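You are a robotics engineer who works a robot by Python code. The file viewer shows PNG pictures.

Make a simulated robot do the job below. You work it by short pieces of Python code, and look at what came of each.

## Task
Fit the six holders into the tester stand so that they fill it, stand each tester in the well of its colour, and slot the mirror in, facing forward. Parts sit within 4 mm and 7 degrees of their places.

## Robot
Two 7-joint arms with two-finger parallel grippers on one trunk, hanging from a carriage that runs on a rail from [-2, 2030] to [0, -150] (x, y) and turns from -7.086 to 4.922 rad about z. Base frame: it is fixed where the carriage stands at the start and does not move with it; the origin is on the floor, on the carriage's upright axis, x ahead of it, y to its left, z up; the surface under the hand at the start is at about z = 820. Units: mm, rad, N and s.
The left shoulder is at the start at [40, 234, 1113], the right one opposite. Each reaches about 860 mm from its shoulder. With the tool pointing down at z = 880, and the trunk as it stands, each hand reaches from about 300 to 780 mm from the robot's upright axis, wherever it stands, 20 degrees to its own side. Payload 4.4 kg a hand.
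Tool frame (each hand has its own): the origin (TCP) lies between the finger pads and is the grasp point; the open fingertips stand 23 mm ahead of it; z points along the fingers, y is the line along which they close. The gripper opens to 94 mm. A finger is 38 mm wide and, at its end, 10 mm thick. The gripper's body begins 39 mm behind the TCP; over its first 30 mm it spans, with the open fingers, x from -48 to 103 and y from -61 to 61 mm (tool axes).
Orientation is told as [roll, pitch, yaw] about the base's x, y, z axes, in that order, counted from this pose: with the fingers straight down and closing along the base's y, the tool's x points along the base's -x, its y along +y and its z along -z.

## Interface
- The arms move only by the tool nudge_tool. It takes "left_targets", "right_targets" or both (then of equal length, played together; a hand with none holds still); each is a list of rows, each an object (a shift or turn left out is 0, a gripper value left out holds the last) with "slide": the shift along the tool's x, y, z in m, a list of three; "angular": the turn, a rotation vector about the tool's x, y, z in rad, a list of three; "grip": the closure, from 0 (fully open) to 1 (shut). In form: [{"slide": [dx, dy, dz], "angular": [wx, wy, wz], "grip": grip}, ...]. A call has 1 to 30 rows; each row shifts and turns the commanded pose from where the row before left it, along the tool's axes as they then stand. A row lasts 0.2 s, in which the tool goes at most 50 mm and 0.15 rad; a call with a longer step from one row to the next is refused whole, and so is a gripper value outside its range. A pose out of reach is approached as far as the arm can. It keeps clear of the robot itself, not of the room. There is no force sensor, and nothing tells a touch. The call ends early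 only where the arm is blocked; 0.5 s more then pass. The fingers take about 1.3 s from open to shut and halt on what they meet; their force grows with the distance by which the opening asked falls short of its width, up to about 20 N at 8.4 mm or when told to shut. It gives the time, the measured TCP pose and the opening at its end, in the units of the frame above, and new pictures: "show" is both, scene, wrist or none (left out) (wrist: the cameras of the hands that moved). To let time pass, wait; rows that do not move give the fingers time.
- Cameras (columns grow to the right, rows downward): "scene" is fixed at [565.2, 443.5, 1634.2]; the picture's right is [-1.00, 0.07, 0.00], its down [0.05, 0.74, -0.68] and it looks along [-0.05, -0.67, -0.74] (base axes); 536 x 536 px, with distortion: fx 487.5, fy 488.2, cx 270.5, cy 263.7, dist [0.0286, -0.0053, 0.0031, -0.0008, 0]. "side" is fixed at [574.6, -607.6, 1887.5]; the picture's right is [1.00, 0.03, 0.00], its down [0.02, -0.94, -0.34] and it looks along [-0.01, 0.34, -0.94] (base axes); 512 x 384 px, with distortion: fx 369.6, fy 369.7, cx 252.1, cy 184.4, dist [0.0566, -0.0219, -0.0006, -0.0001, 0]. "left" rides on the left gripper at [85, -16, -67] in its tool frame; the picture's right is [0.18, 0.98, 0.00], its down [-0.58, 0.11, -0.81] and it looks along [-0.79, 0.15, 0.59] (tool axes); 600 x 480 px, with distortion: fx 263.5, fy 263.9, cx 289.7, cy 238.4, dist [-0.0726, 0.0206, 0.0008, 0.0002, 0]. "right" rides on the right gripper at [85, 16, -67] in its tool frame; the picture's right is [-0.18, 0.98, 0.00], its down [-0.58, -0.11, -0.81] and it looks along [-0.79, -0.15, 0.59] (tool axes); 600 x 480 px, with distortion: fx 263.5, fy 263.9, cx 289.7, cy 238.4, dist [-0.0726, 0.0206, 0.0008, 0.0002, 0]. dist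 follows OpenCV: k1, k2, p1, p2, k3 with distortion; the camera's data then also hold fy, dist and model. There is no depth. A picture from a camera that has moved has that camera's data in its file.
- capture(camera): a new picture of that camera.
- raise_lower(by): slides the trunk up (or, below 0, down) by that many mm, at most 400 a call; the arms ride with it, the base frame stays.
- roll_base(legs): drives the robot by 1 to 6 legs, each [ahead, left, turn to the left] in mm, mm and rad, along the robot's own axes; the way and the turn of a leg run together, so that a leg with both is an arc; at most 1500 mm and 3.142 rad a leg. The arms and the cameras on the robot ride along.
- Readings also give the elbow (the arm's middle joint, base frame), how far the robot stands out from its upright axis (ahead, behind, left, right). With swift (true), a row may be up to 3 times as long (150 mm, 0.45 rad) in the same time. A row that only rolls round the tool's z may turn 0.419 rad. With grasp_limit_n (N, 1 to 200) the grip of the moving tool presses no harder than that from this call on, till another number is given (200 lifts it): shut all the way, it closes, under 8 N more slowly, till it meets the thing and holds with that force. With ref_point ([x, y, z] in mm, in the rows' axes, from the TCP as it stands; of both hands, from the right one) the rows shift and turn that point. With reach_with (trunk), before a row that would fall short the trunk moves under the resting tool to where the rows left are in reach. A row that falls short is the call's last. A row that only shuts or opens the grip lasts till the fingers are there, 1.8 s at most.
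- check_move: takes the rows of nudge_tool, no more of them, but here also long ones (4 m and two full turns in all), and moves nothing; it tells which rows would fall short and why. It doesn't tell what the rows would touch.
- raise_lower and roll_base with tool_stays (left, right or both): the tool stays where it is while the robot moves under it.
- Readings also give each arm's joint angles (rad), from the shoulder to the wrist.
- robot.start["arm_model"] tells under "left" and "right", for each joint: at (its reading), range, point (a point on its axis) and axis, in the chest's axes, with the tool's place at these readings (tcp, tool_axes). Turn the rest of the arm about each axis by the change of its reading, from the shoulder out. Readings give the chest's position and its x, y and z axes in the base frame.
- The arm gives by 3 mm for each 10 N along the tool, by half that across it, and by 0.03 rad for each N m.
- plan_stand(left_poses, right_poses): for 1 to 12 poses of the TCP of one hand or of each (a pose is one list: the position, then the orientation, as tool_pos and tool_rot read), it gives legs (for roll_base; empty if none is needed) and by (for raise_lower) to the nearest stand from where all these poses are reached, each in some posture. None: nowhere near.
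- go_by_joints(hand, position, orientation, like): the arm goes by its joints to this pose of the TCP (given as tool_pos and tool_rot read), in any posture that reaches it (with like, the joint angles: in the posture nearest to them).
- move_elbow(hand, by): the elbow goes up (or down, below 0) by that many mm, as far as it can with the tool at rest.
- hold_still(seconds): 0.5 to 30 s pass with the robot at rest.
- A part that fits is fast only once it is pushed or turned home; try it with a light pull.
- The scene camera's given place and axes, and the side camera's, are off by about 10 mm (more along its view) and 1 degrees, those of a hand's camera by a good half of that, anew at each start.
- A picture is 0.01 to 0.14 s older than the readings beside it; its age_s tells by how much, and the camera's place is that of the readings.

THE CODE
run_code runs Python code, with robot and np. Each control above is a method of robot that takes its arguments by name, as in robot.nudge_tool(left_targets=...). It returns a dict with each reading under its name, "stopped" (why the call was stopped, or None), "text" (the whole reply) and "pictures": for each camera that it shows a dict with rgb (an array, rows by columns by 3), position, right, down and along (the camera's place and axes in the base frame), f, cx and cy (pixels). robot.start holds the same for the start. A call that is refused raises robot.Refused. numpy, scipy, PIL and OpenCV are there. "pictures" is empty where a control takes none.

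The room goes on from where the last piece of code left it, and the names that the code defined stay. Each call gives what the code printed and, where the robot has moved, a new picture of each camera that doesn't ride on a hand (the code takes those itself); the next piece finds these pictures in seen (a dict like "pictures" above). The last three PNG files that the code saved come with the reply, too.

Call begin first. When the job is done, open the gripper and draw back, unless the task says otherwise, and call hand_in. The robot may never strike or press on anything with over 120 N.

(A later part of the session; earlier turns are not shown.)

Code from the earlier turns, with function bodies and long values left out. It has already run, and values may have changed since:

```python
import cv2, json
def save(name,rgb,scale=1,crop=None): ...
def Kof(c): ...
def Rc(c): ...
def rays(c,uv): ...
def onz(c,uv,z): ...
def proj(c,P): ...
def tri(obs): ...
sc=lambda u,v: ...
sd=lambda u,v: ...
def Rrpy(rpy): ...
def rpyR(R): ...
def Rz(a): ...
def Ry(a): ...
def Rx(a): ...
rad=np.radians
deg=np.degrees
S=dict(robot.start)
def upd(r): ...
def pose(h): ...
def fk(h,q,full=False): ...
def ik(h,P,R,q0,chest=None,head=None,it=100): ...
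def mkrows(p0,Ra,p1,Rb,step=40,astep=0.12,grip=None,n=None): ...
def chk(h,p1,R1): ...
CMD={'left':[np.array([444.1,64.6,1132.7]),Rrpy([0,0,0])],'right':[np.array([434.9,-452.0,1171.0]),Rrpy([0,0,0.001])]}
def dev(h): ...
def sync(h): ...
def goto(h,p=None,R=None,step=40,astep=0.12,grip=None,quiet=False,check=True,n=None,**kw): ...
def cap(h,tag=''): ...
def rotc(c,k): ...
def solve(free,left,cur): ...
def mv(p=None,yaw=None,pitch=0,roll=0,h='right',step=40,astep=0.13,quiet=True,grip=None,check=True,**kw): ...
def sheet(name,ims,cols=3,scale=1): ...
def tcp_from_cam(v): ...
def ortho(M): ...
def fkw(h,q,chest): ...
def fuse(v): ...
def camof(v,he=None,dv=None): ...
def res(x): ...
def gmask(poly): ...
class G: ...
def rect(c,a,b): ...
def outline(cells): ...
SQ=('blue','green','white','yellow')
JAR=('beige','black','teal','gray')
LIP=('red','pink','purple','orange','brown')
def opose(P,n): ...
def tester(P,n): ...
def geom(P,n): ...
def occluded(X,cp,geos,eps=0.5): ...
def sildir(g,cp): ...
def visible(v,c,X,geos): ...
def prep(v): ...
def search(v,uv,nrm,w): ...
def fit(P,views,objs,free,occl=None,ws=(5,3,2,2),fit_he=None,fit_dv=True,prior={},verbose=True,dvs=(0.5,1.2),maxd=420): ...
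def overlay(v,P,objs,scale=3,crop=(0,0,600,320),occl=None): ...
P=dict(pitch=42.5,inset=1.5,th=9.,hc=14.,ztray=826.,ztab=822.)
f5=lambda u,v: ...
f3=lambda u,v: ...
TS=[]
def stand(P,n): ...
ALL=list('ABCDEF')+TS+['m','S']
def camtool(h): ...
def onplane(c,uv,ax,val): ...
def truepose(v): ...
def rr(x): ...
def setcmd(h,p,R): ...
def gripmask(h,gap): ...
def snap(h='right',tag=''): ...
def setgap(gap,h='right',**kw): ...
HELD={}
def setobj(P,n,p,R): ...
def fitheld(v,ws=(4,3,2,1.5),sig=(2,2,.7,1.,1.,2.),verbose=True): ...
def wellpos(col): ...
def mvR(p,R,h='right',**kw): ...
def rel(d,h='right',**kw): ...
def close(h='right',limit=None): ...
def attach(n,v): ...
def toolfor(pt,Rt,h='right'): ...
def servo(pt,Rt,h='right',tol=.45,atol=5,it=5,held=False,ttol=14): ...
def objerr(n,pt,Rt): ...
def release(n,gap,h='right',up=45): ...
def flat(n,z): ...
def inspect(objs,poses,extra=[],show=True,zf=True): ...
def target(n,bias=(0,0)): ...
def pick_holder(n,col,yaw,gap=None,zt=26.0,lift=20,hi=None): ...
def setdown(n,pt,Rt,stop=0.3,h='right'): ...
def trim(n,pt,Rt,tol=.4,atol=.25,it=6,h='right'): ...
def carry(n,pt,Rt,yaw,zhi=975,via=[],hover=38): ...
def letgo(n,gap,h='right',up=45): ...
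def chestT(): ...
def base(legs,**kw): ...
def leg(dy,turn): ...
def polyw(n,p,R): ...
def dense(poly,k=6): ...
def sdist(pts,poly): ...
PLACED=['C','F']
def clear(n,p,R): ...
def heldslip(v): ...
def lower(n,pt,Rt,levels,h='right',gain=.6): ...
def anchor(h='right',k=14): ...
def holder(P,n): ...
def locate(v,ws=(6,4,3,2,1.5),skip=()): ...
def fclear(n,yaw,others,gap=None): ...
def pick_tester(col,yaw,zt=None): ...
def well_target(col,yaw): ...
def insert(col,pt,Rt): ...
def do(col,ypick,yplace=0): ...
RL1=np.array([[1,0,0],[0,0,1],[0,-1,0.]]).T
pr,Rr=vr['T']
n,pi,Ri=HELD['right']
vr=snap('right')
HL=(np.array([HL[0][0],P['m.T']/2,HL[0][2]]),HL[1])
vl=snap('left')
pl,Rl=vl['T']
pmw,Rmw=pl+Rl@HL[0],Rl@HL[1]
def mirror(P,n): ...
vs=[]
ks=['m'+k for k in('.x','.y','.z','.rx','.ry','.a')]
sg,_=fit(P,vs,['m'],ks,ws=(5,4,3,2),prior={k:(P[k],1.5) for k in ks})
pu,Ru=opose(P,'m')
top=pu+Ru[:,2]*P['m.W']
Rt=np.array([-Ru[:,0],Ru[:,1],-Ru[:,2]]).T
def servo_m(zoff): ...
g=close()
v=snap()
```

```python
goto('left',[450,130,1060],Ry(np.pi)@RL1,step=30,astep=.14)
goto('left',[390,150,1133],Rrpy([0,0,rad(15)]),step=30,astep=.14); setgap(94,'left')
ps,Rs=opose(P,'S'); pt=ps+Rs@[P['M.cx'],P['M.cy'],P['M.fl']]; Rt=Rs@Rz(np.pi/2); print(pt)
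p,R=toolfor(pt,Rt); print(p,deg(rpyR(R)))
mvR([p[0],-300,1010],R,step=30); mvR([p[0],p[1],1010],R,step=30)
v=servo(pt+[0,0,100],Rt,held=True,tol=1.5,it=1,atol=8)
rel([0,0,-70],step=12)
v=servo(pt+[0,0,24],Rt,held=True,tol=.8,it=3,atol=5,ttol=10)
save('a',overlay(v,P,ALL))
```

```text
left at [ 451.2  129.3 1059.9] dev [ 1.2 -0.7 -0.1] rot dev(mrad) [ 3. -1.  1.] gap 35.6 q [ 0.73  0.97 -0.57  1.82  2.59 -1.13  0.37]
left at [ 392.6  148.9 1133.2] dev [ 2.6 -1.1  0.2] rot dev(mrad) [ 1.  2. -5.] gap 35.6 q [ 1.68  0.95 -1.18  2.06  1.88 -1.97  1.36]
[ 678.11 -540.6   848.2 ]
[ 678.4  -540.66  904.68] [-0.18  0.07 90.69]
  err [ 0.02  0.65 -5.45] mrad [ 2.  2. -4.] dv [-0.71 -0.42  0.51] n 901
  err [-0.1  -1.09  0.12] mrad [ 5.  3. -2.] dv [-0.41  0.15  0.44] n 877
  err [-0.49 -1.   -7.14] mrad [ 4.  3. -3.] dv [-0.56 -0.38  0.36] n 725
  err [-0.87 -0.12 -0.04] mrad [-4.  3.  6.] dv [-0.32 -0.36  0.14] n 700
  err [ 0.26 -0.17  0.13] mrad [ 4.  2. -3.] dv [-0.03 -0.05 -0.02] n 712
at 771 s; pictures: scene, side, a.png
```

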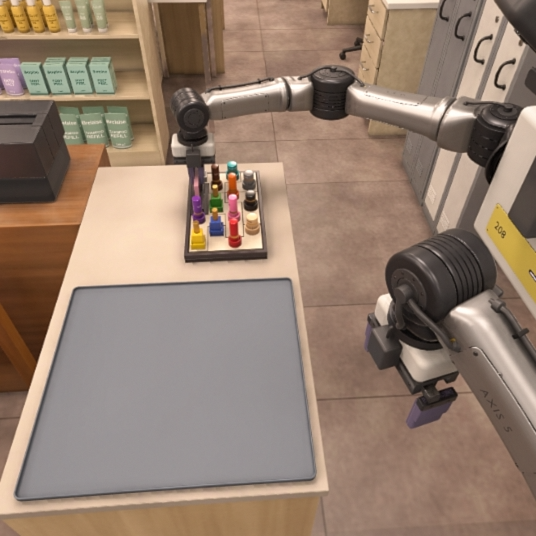

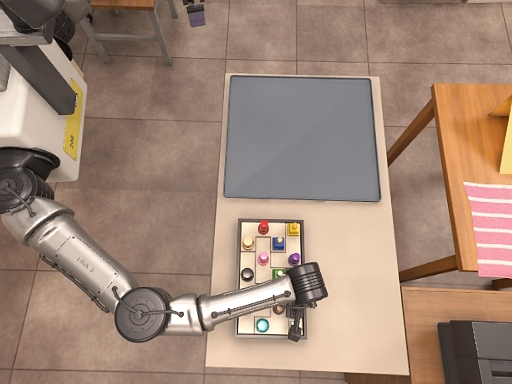

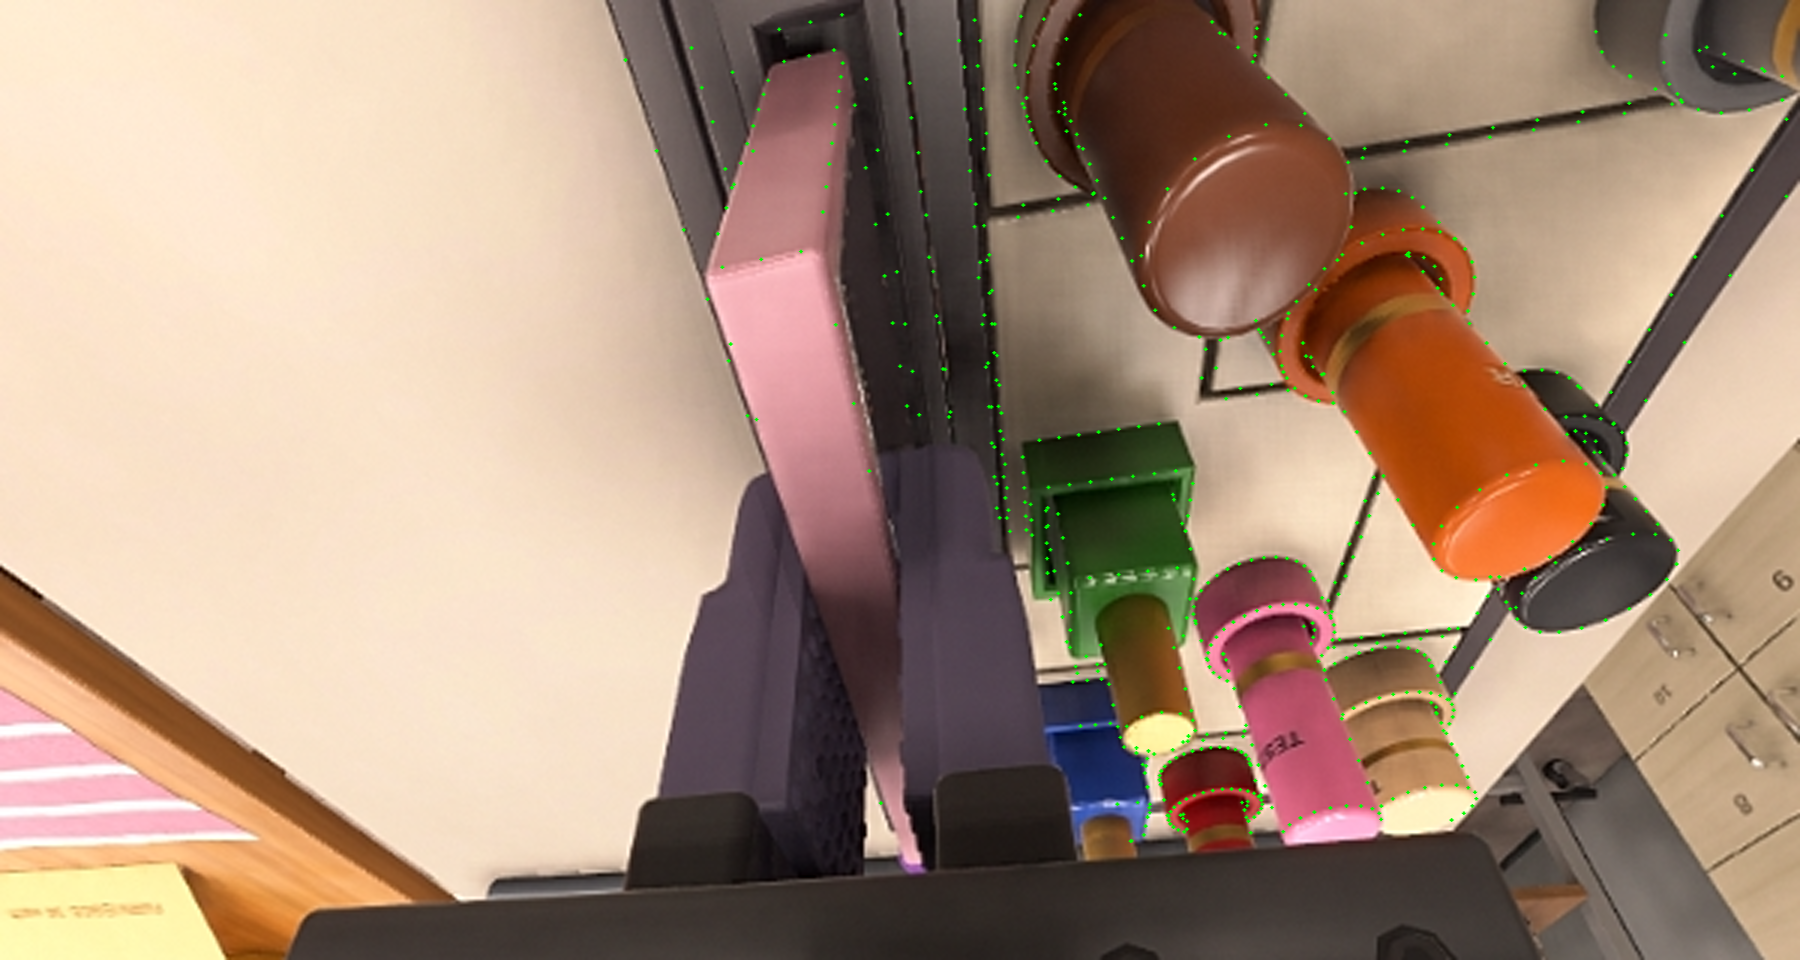

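```python
v=servo(pt+[0,0,19],Rt,held=True,tol=.55,it=3,atol=6,ttol=10)
v,ok=lower('m',pt,Rt,[15,11.5,7,3,0.8])
print(ok); save('a',overlay(v,P,ALL))
```

```text
err [ 0.23 -0.17 -4.89] mrad [ 4.  3. -3.] dv [-0.03 -0.05 -0.02] n 712
  err [-0.42  0.33  0.27] mrad [ 4.  3. -2.] dv [-0.26  0.24 -0.  ] n 652
  z 15 err [ 0.19  0.51 15.08] [ 0.1  -0.17  0.08] dev [2.43 0.49 0.04] 
  z 11.5 err [-0.23  0.21 11.47] [ 0.21 -0.14  0.06] dev [0.63 1.   0.12] 
  z 7 err [-0.14 -0.07  7.18] [ 0.24 -0.18  0.06] dev [0.53 0.1  1.38] 
  z 3 err [ 0.24 -0.9   1.93] [ 0.24 -0.12  0.02] dev [ 1.03 -1.2  -0.03] 
  z 0.8 err [ 0.28 -0.78  1.92] [ 0.22 -0.14  0.03] dev [ 1.03 -1.54  1.  ] 
True
at 776 s; pictures: scene, side, a.png
```

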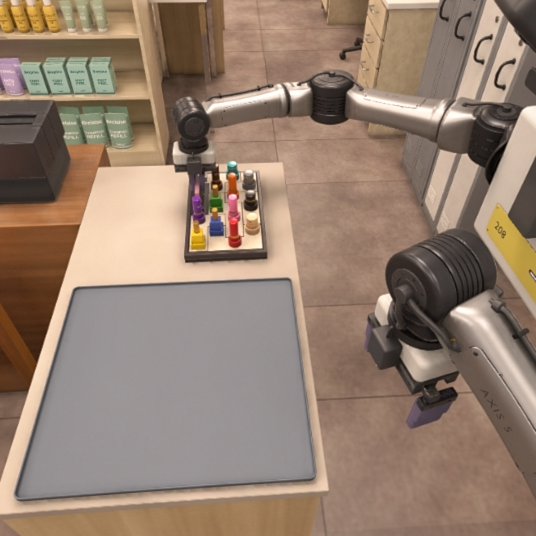

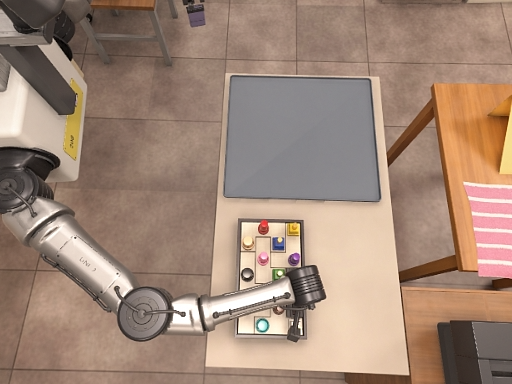

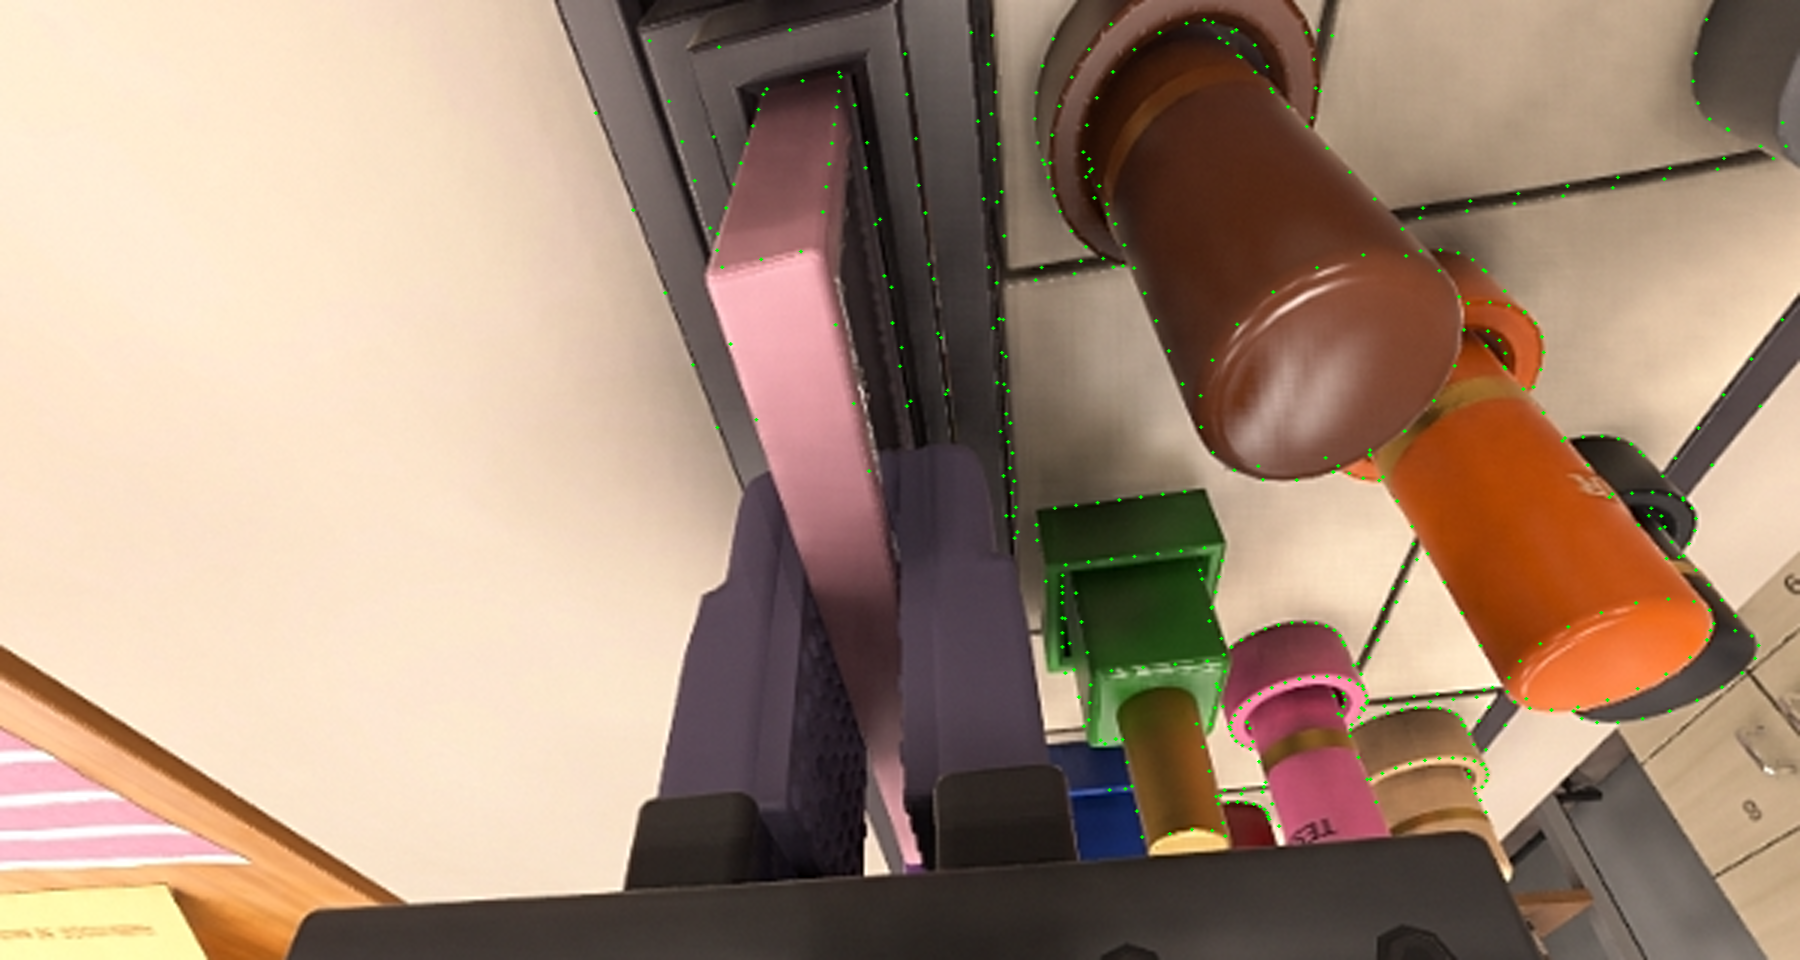

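```python
rel([0,0.4,-1.4]); v=snap(); print(heldslip(v)); locate(v); print(objerr('m',pt,Rt),dev('right')[0])
e,_=objerr('m',pt,Rt)
if e[2]>1.3:
    rel([0,0,-1.0]); v=snap(); print(heldslip(v)); locate(v); print(objerr('m',pt,Rt),dev('right')[0])
setgap(15); setgap(22); HELD.pop('right')
v=snap(); save('a',overlay(v,P,[],2.5))
rel([0,0,35],step=8); rel([0,0,45],step=15); setgap(94)
v=snap(); save('b',overlay(v,P,[],2.5))
```

```text
False
(array([0.23, 0.01, 1.05]), array([ 0.28, -0.18,  0.03])) [ 0.33 -0.24  2.3 ]
at 783 s; pictures: scene, side, a.png, b.png
```

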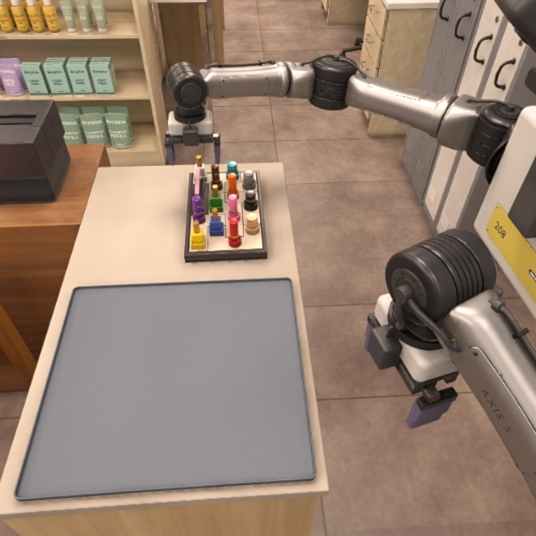

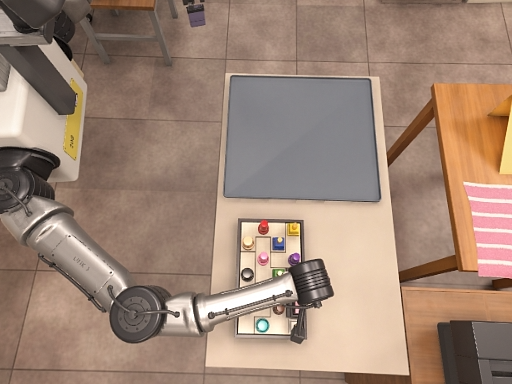

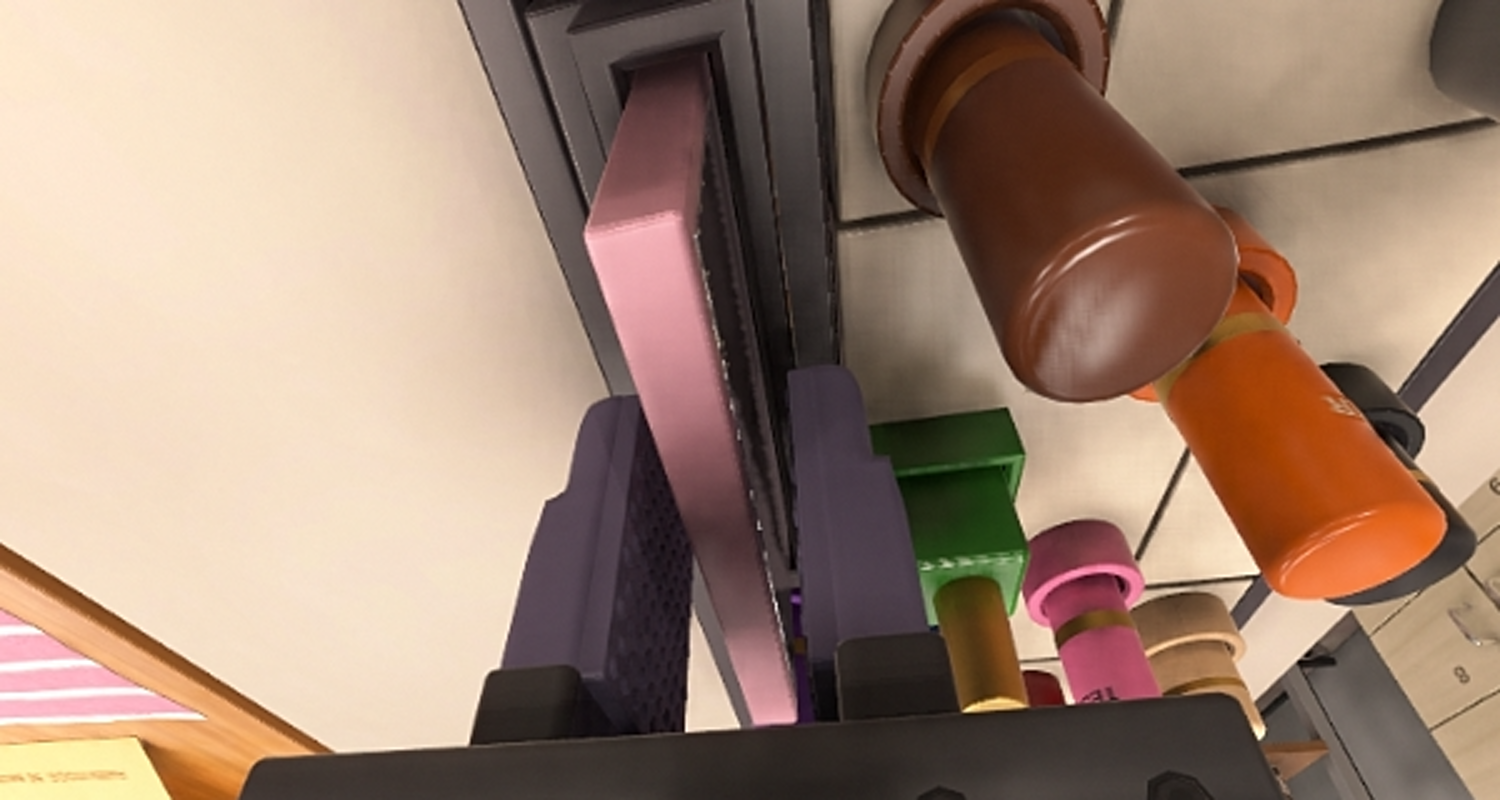

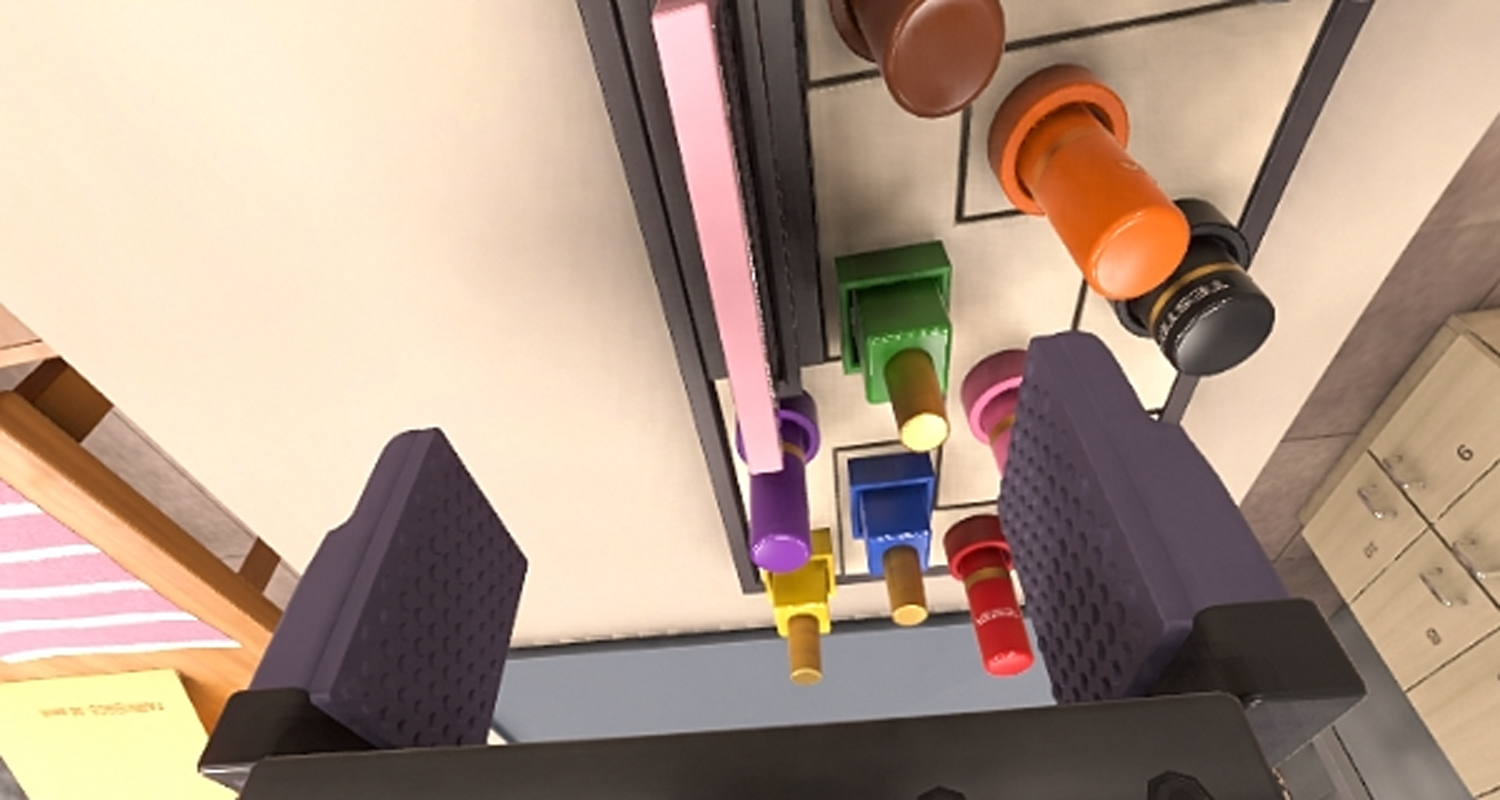

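```python
vs=[]
for p,y in [((640,-580,1000),90),((620,-460,1000),90),((600,-420,1000),0),((540,-500,1000),0),((600,-570,1000),0),((640,-520,1000),-70),((640,-400,1000),-70)]:
    try: mv(p,y); vs.append(snap(tag='final'))
    except RuntimeError as e: print(p,y,e)
ks=[n+k for n in PLACED for k in('.x','.y','.a','.z')]+[n+k for n in TS+['m'] for k in('.x','.y','.z','.rx','.ry')]+['t'+c+'.a' for c in SQ]+['m.a','S.x','S.y','S.a']
fit(P,vs,ALL,ks,ws=(5,4,3,2,1.5,1.5),maxd=320)
for n in PLACED: print(n,*objerr(n,*target(n)))
for c_ in SQ+JAR+LIP:
    w,Rw=wellpos(c_); p,R=opose(P,'t'+c_); a=(P['t'+c_+'.a']-deg(np.arctan2(Rw[1,0],Rw[0,0]))+45)%90-45
    print(c_,p-w,'tilt %.1f'%deg(np.arccos(R[2,2])),('yaw %.1f'%a) if c_ in SQ else '')
print('mirror',*objerr('m',pt,Rt)); print('stand',P['S.x'],P['S.y'],P['S.a'])
sheet('a',[overlay(v,P,[],1.5) for v in vs[:6]],2)
```

```text
n 8000 median |r| 0.263 last step 0.17
C [-0.21 -1.13  0.04] [0.   0.   0.47]
F [-0.3  -0.7   0.03] [ 0.    0.   -0.18]
A [-0.47 -1.11  0.  ] [0.   0.   0.28]
D [-0.7  -0.66  0.02] [ 0.    0.   -0.11]
B [-0.38  0.11 -0.06] [0.   0.   0.03]
E [-0.7  -0.74 -0.03] [0.   0.   0.02]
blue [-0.33  0.5   1.28] tilt 0.4 yaw 0.6
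green [-0.5  -0.31  1.01] tilt 0.2 yaw 0.9
white [ 0.29 -0.96  1.42] tilt 0.8 yaw -0.9
yellow [-0.28 -0.77  1.08] tilt 0.1 yaw 0.6
beige [-0.39  0.24  1.1 ] tilt 0.3 
black [0.37 0.67 0.74] tilt 1.2 
teal [-0.55  0.83  0.92] tilt 1.2 
gray [ 0.54 -0.08  0.84] tilt 0.4 
red [0.58 0.81 1.11] tilt 0.2 
pink [0.56 0.73 0.73] tilt 0.2 
purple [0.18 0.08 0.94] tilt 0.5 
orange [0.34 0.03 0.96] tilt 0.0 
brown [0.13 1.18 0.98] tilt 0.7 
mirror [0.83 0.78 0.07] [-0.04  0.15  0.08]
stand 614.7406483395843 -499.3339098304952 0.6574403827478831
at 795 s; pictures: scene, side, a.png
```

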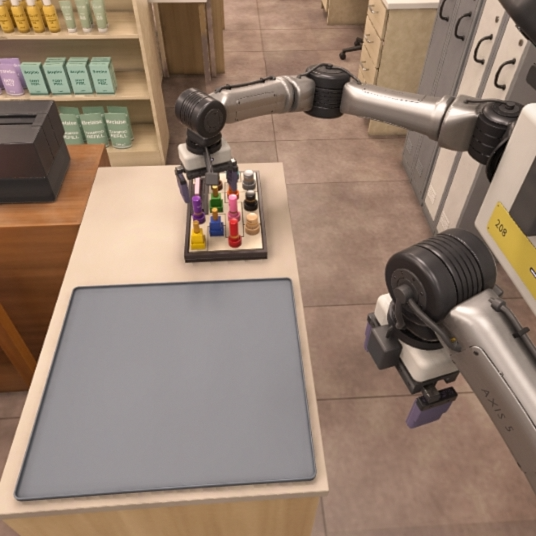

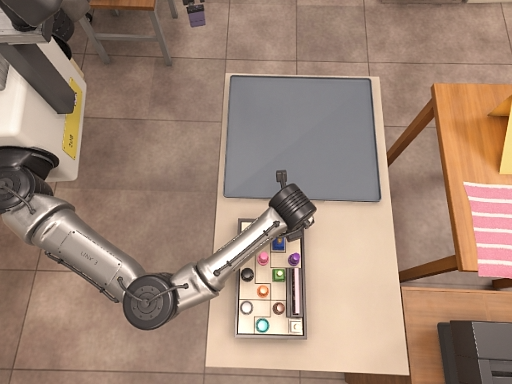

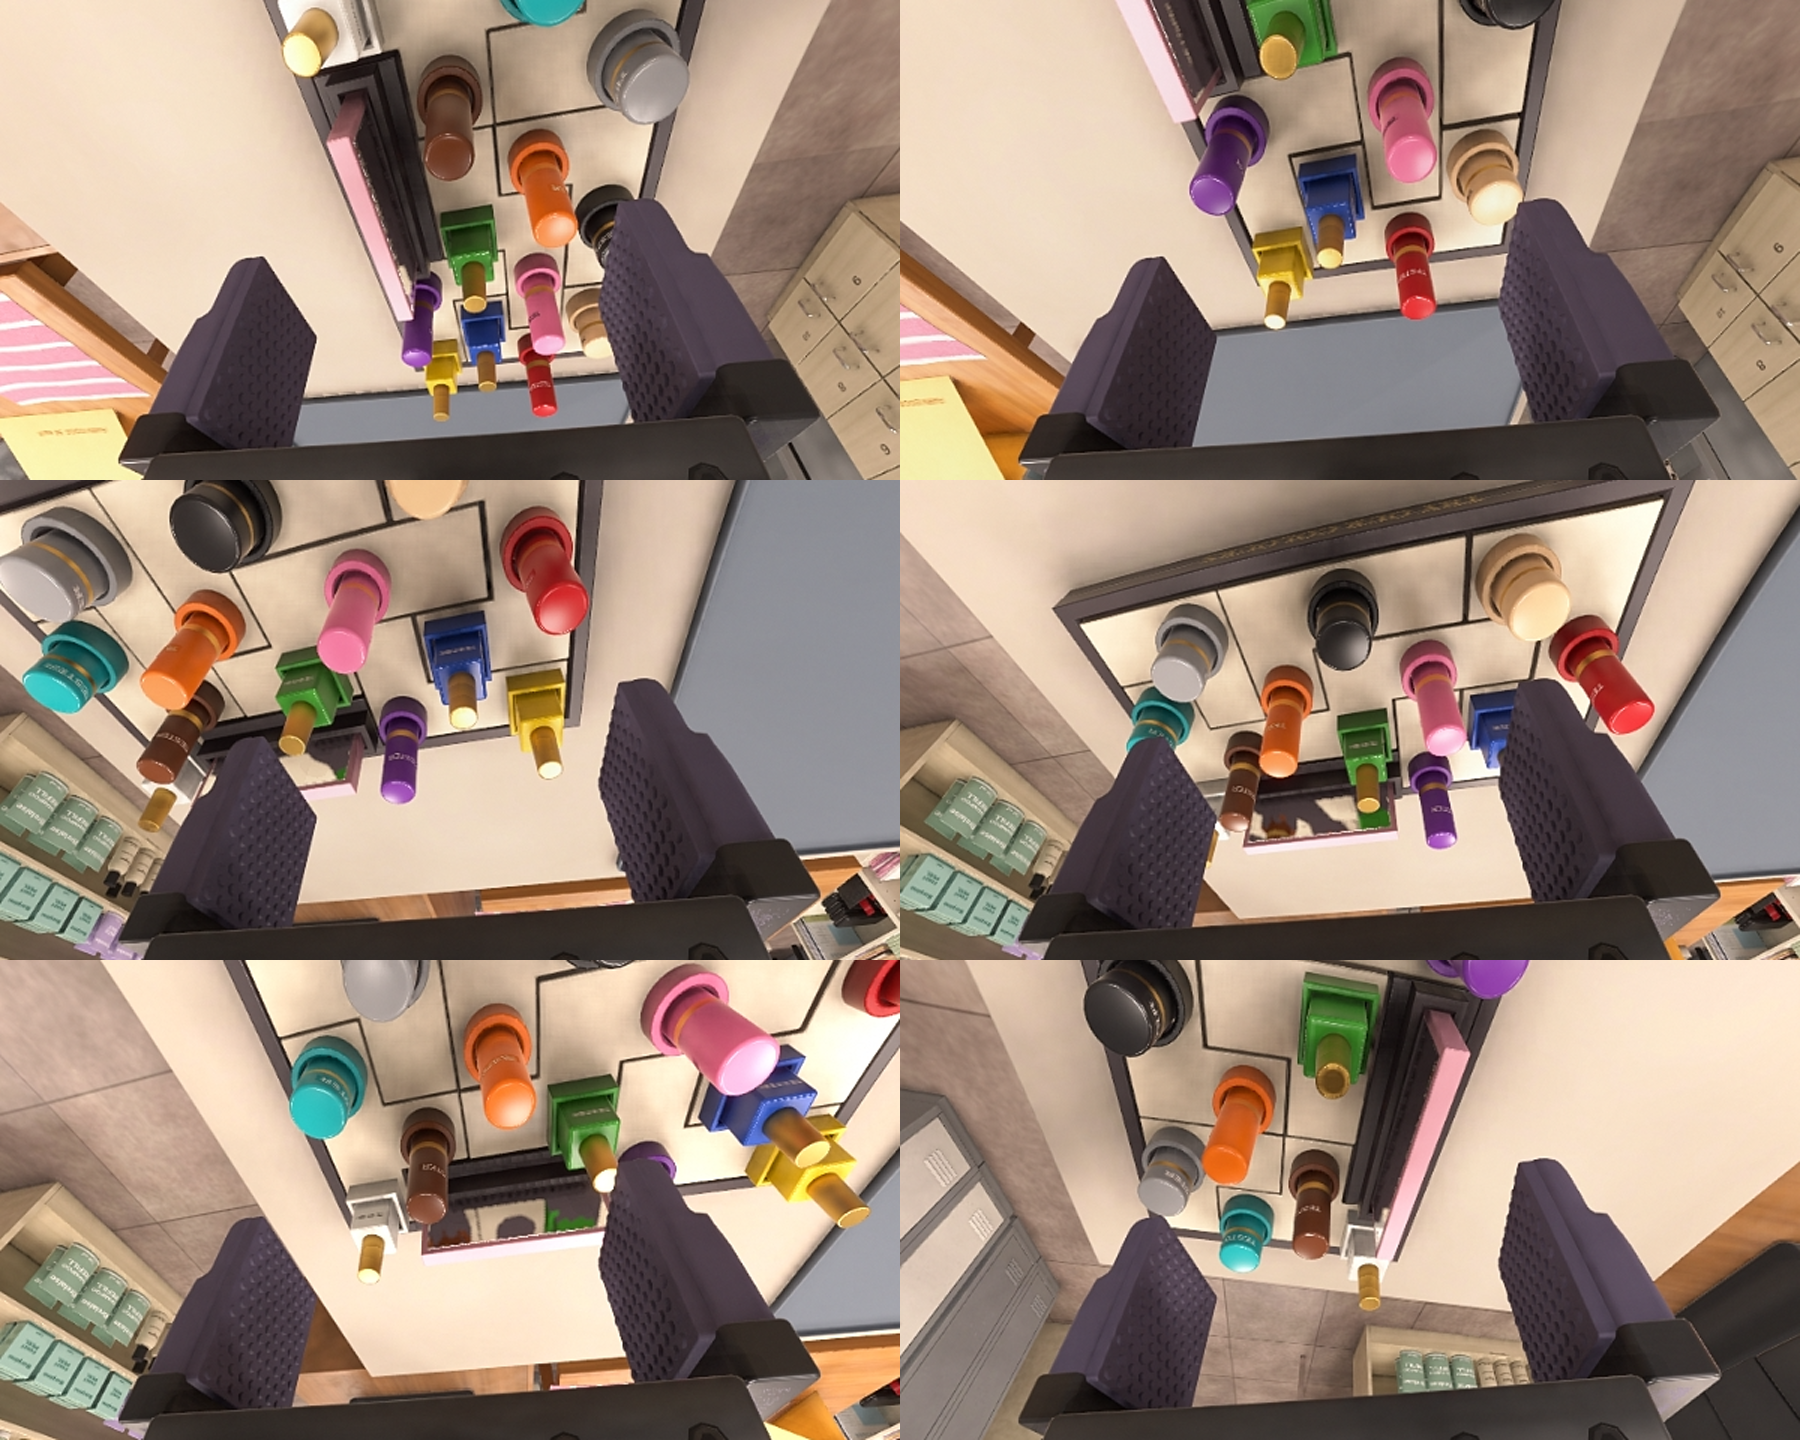

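```python
rel([0,0,80],step=25); mv([420,-500,1130],0)
r=upd(robot.hold_still(seconds=3))
print(S['left_tool_pos'],S['left_finger_gap'],S['right_tool_pos'],S['right_finger_gap'])
a_=robot.capture(camera='scene')['pictures']['scene']['rgb']; b_=robot.capture(camera='side')['pictures']['side']['rgb']
save('a',np.hstack([cv2.resize(a_[140:280,160:300],(840,840),interpolation=cv2.INTER_CUBIC),cv2.resize(b_[210:350,200:340],(840,840),interpolation=cv2.INTER_CUBIC)]))
```

```text
[390.5, 148.8, 1133.3] 93.9 [419.5, -499.3, 1130.6] 94.0
at 801 s; pictures: scene, side, a.png
```

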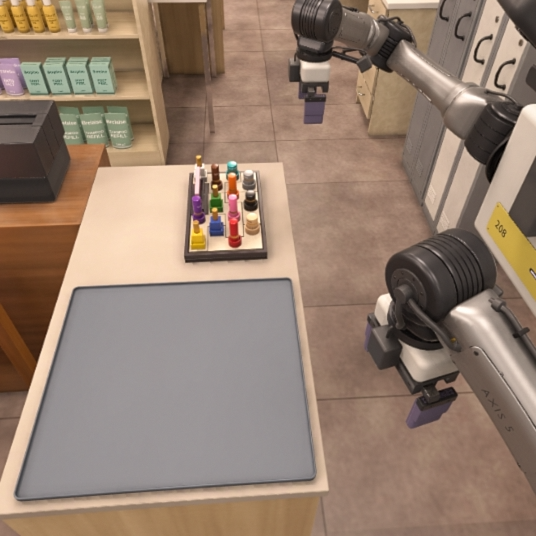

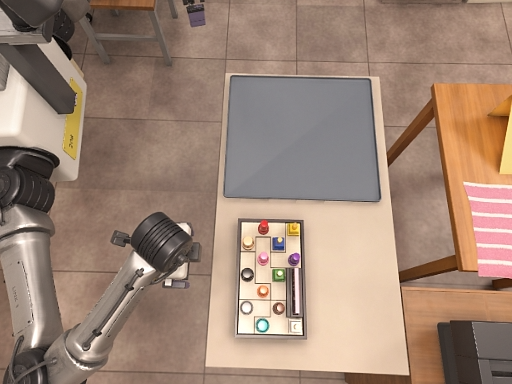

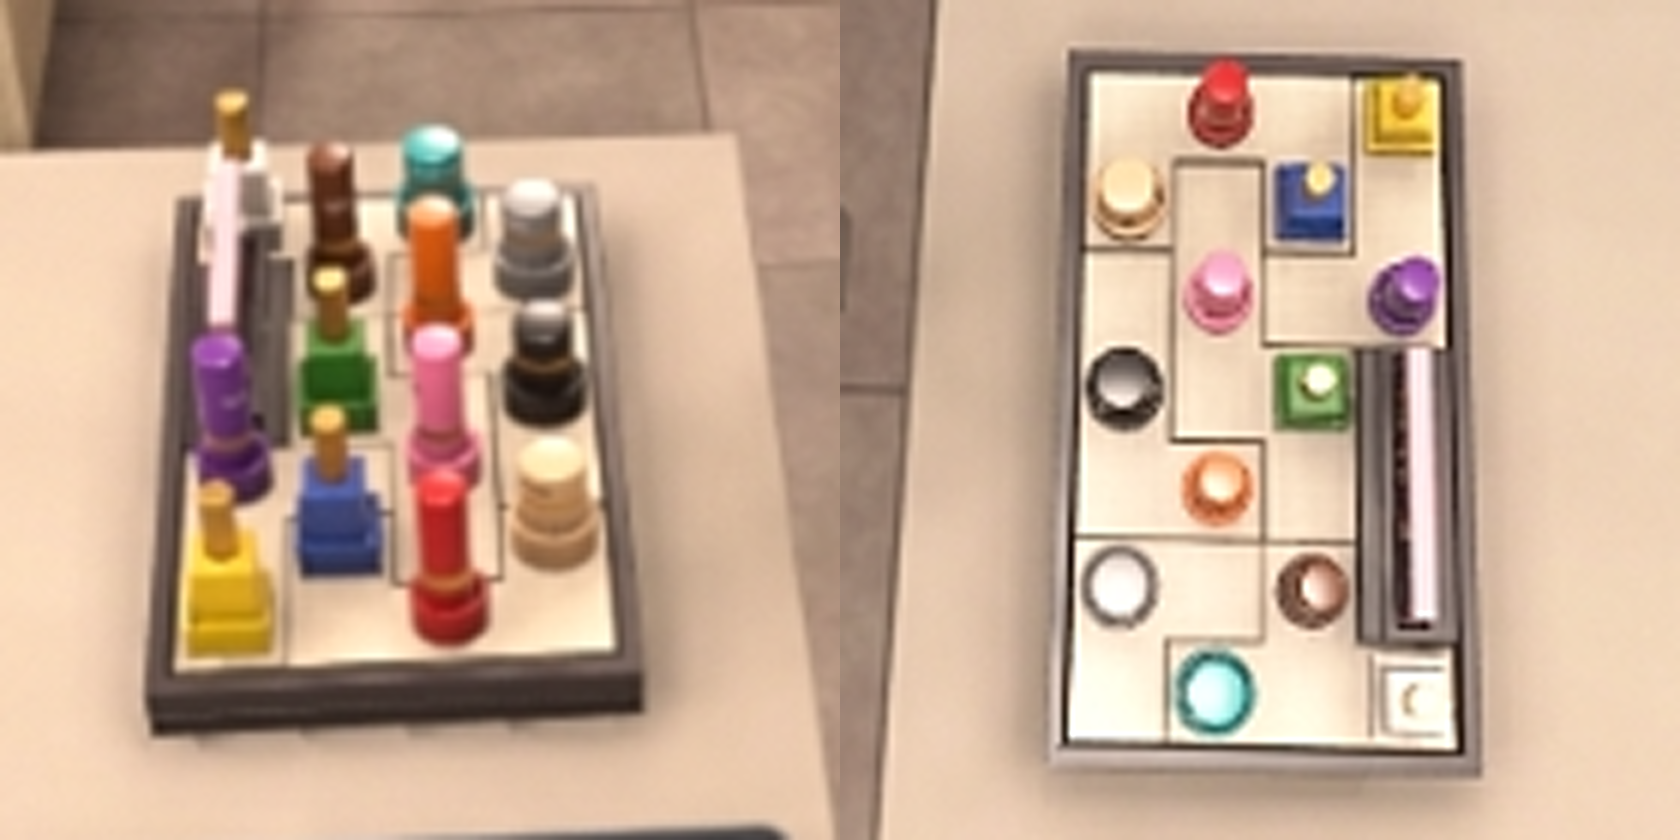

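Request:
hand_in()

```text
Handed in.
```

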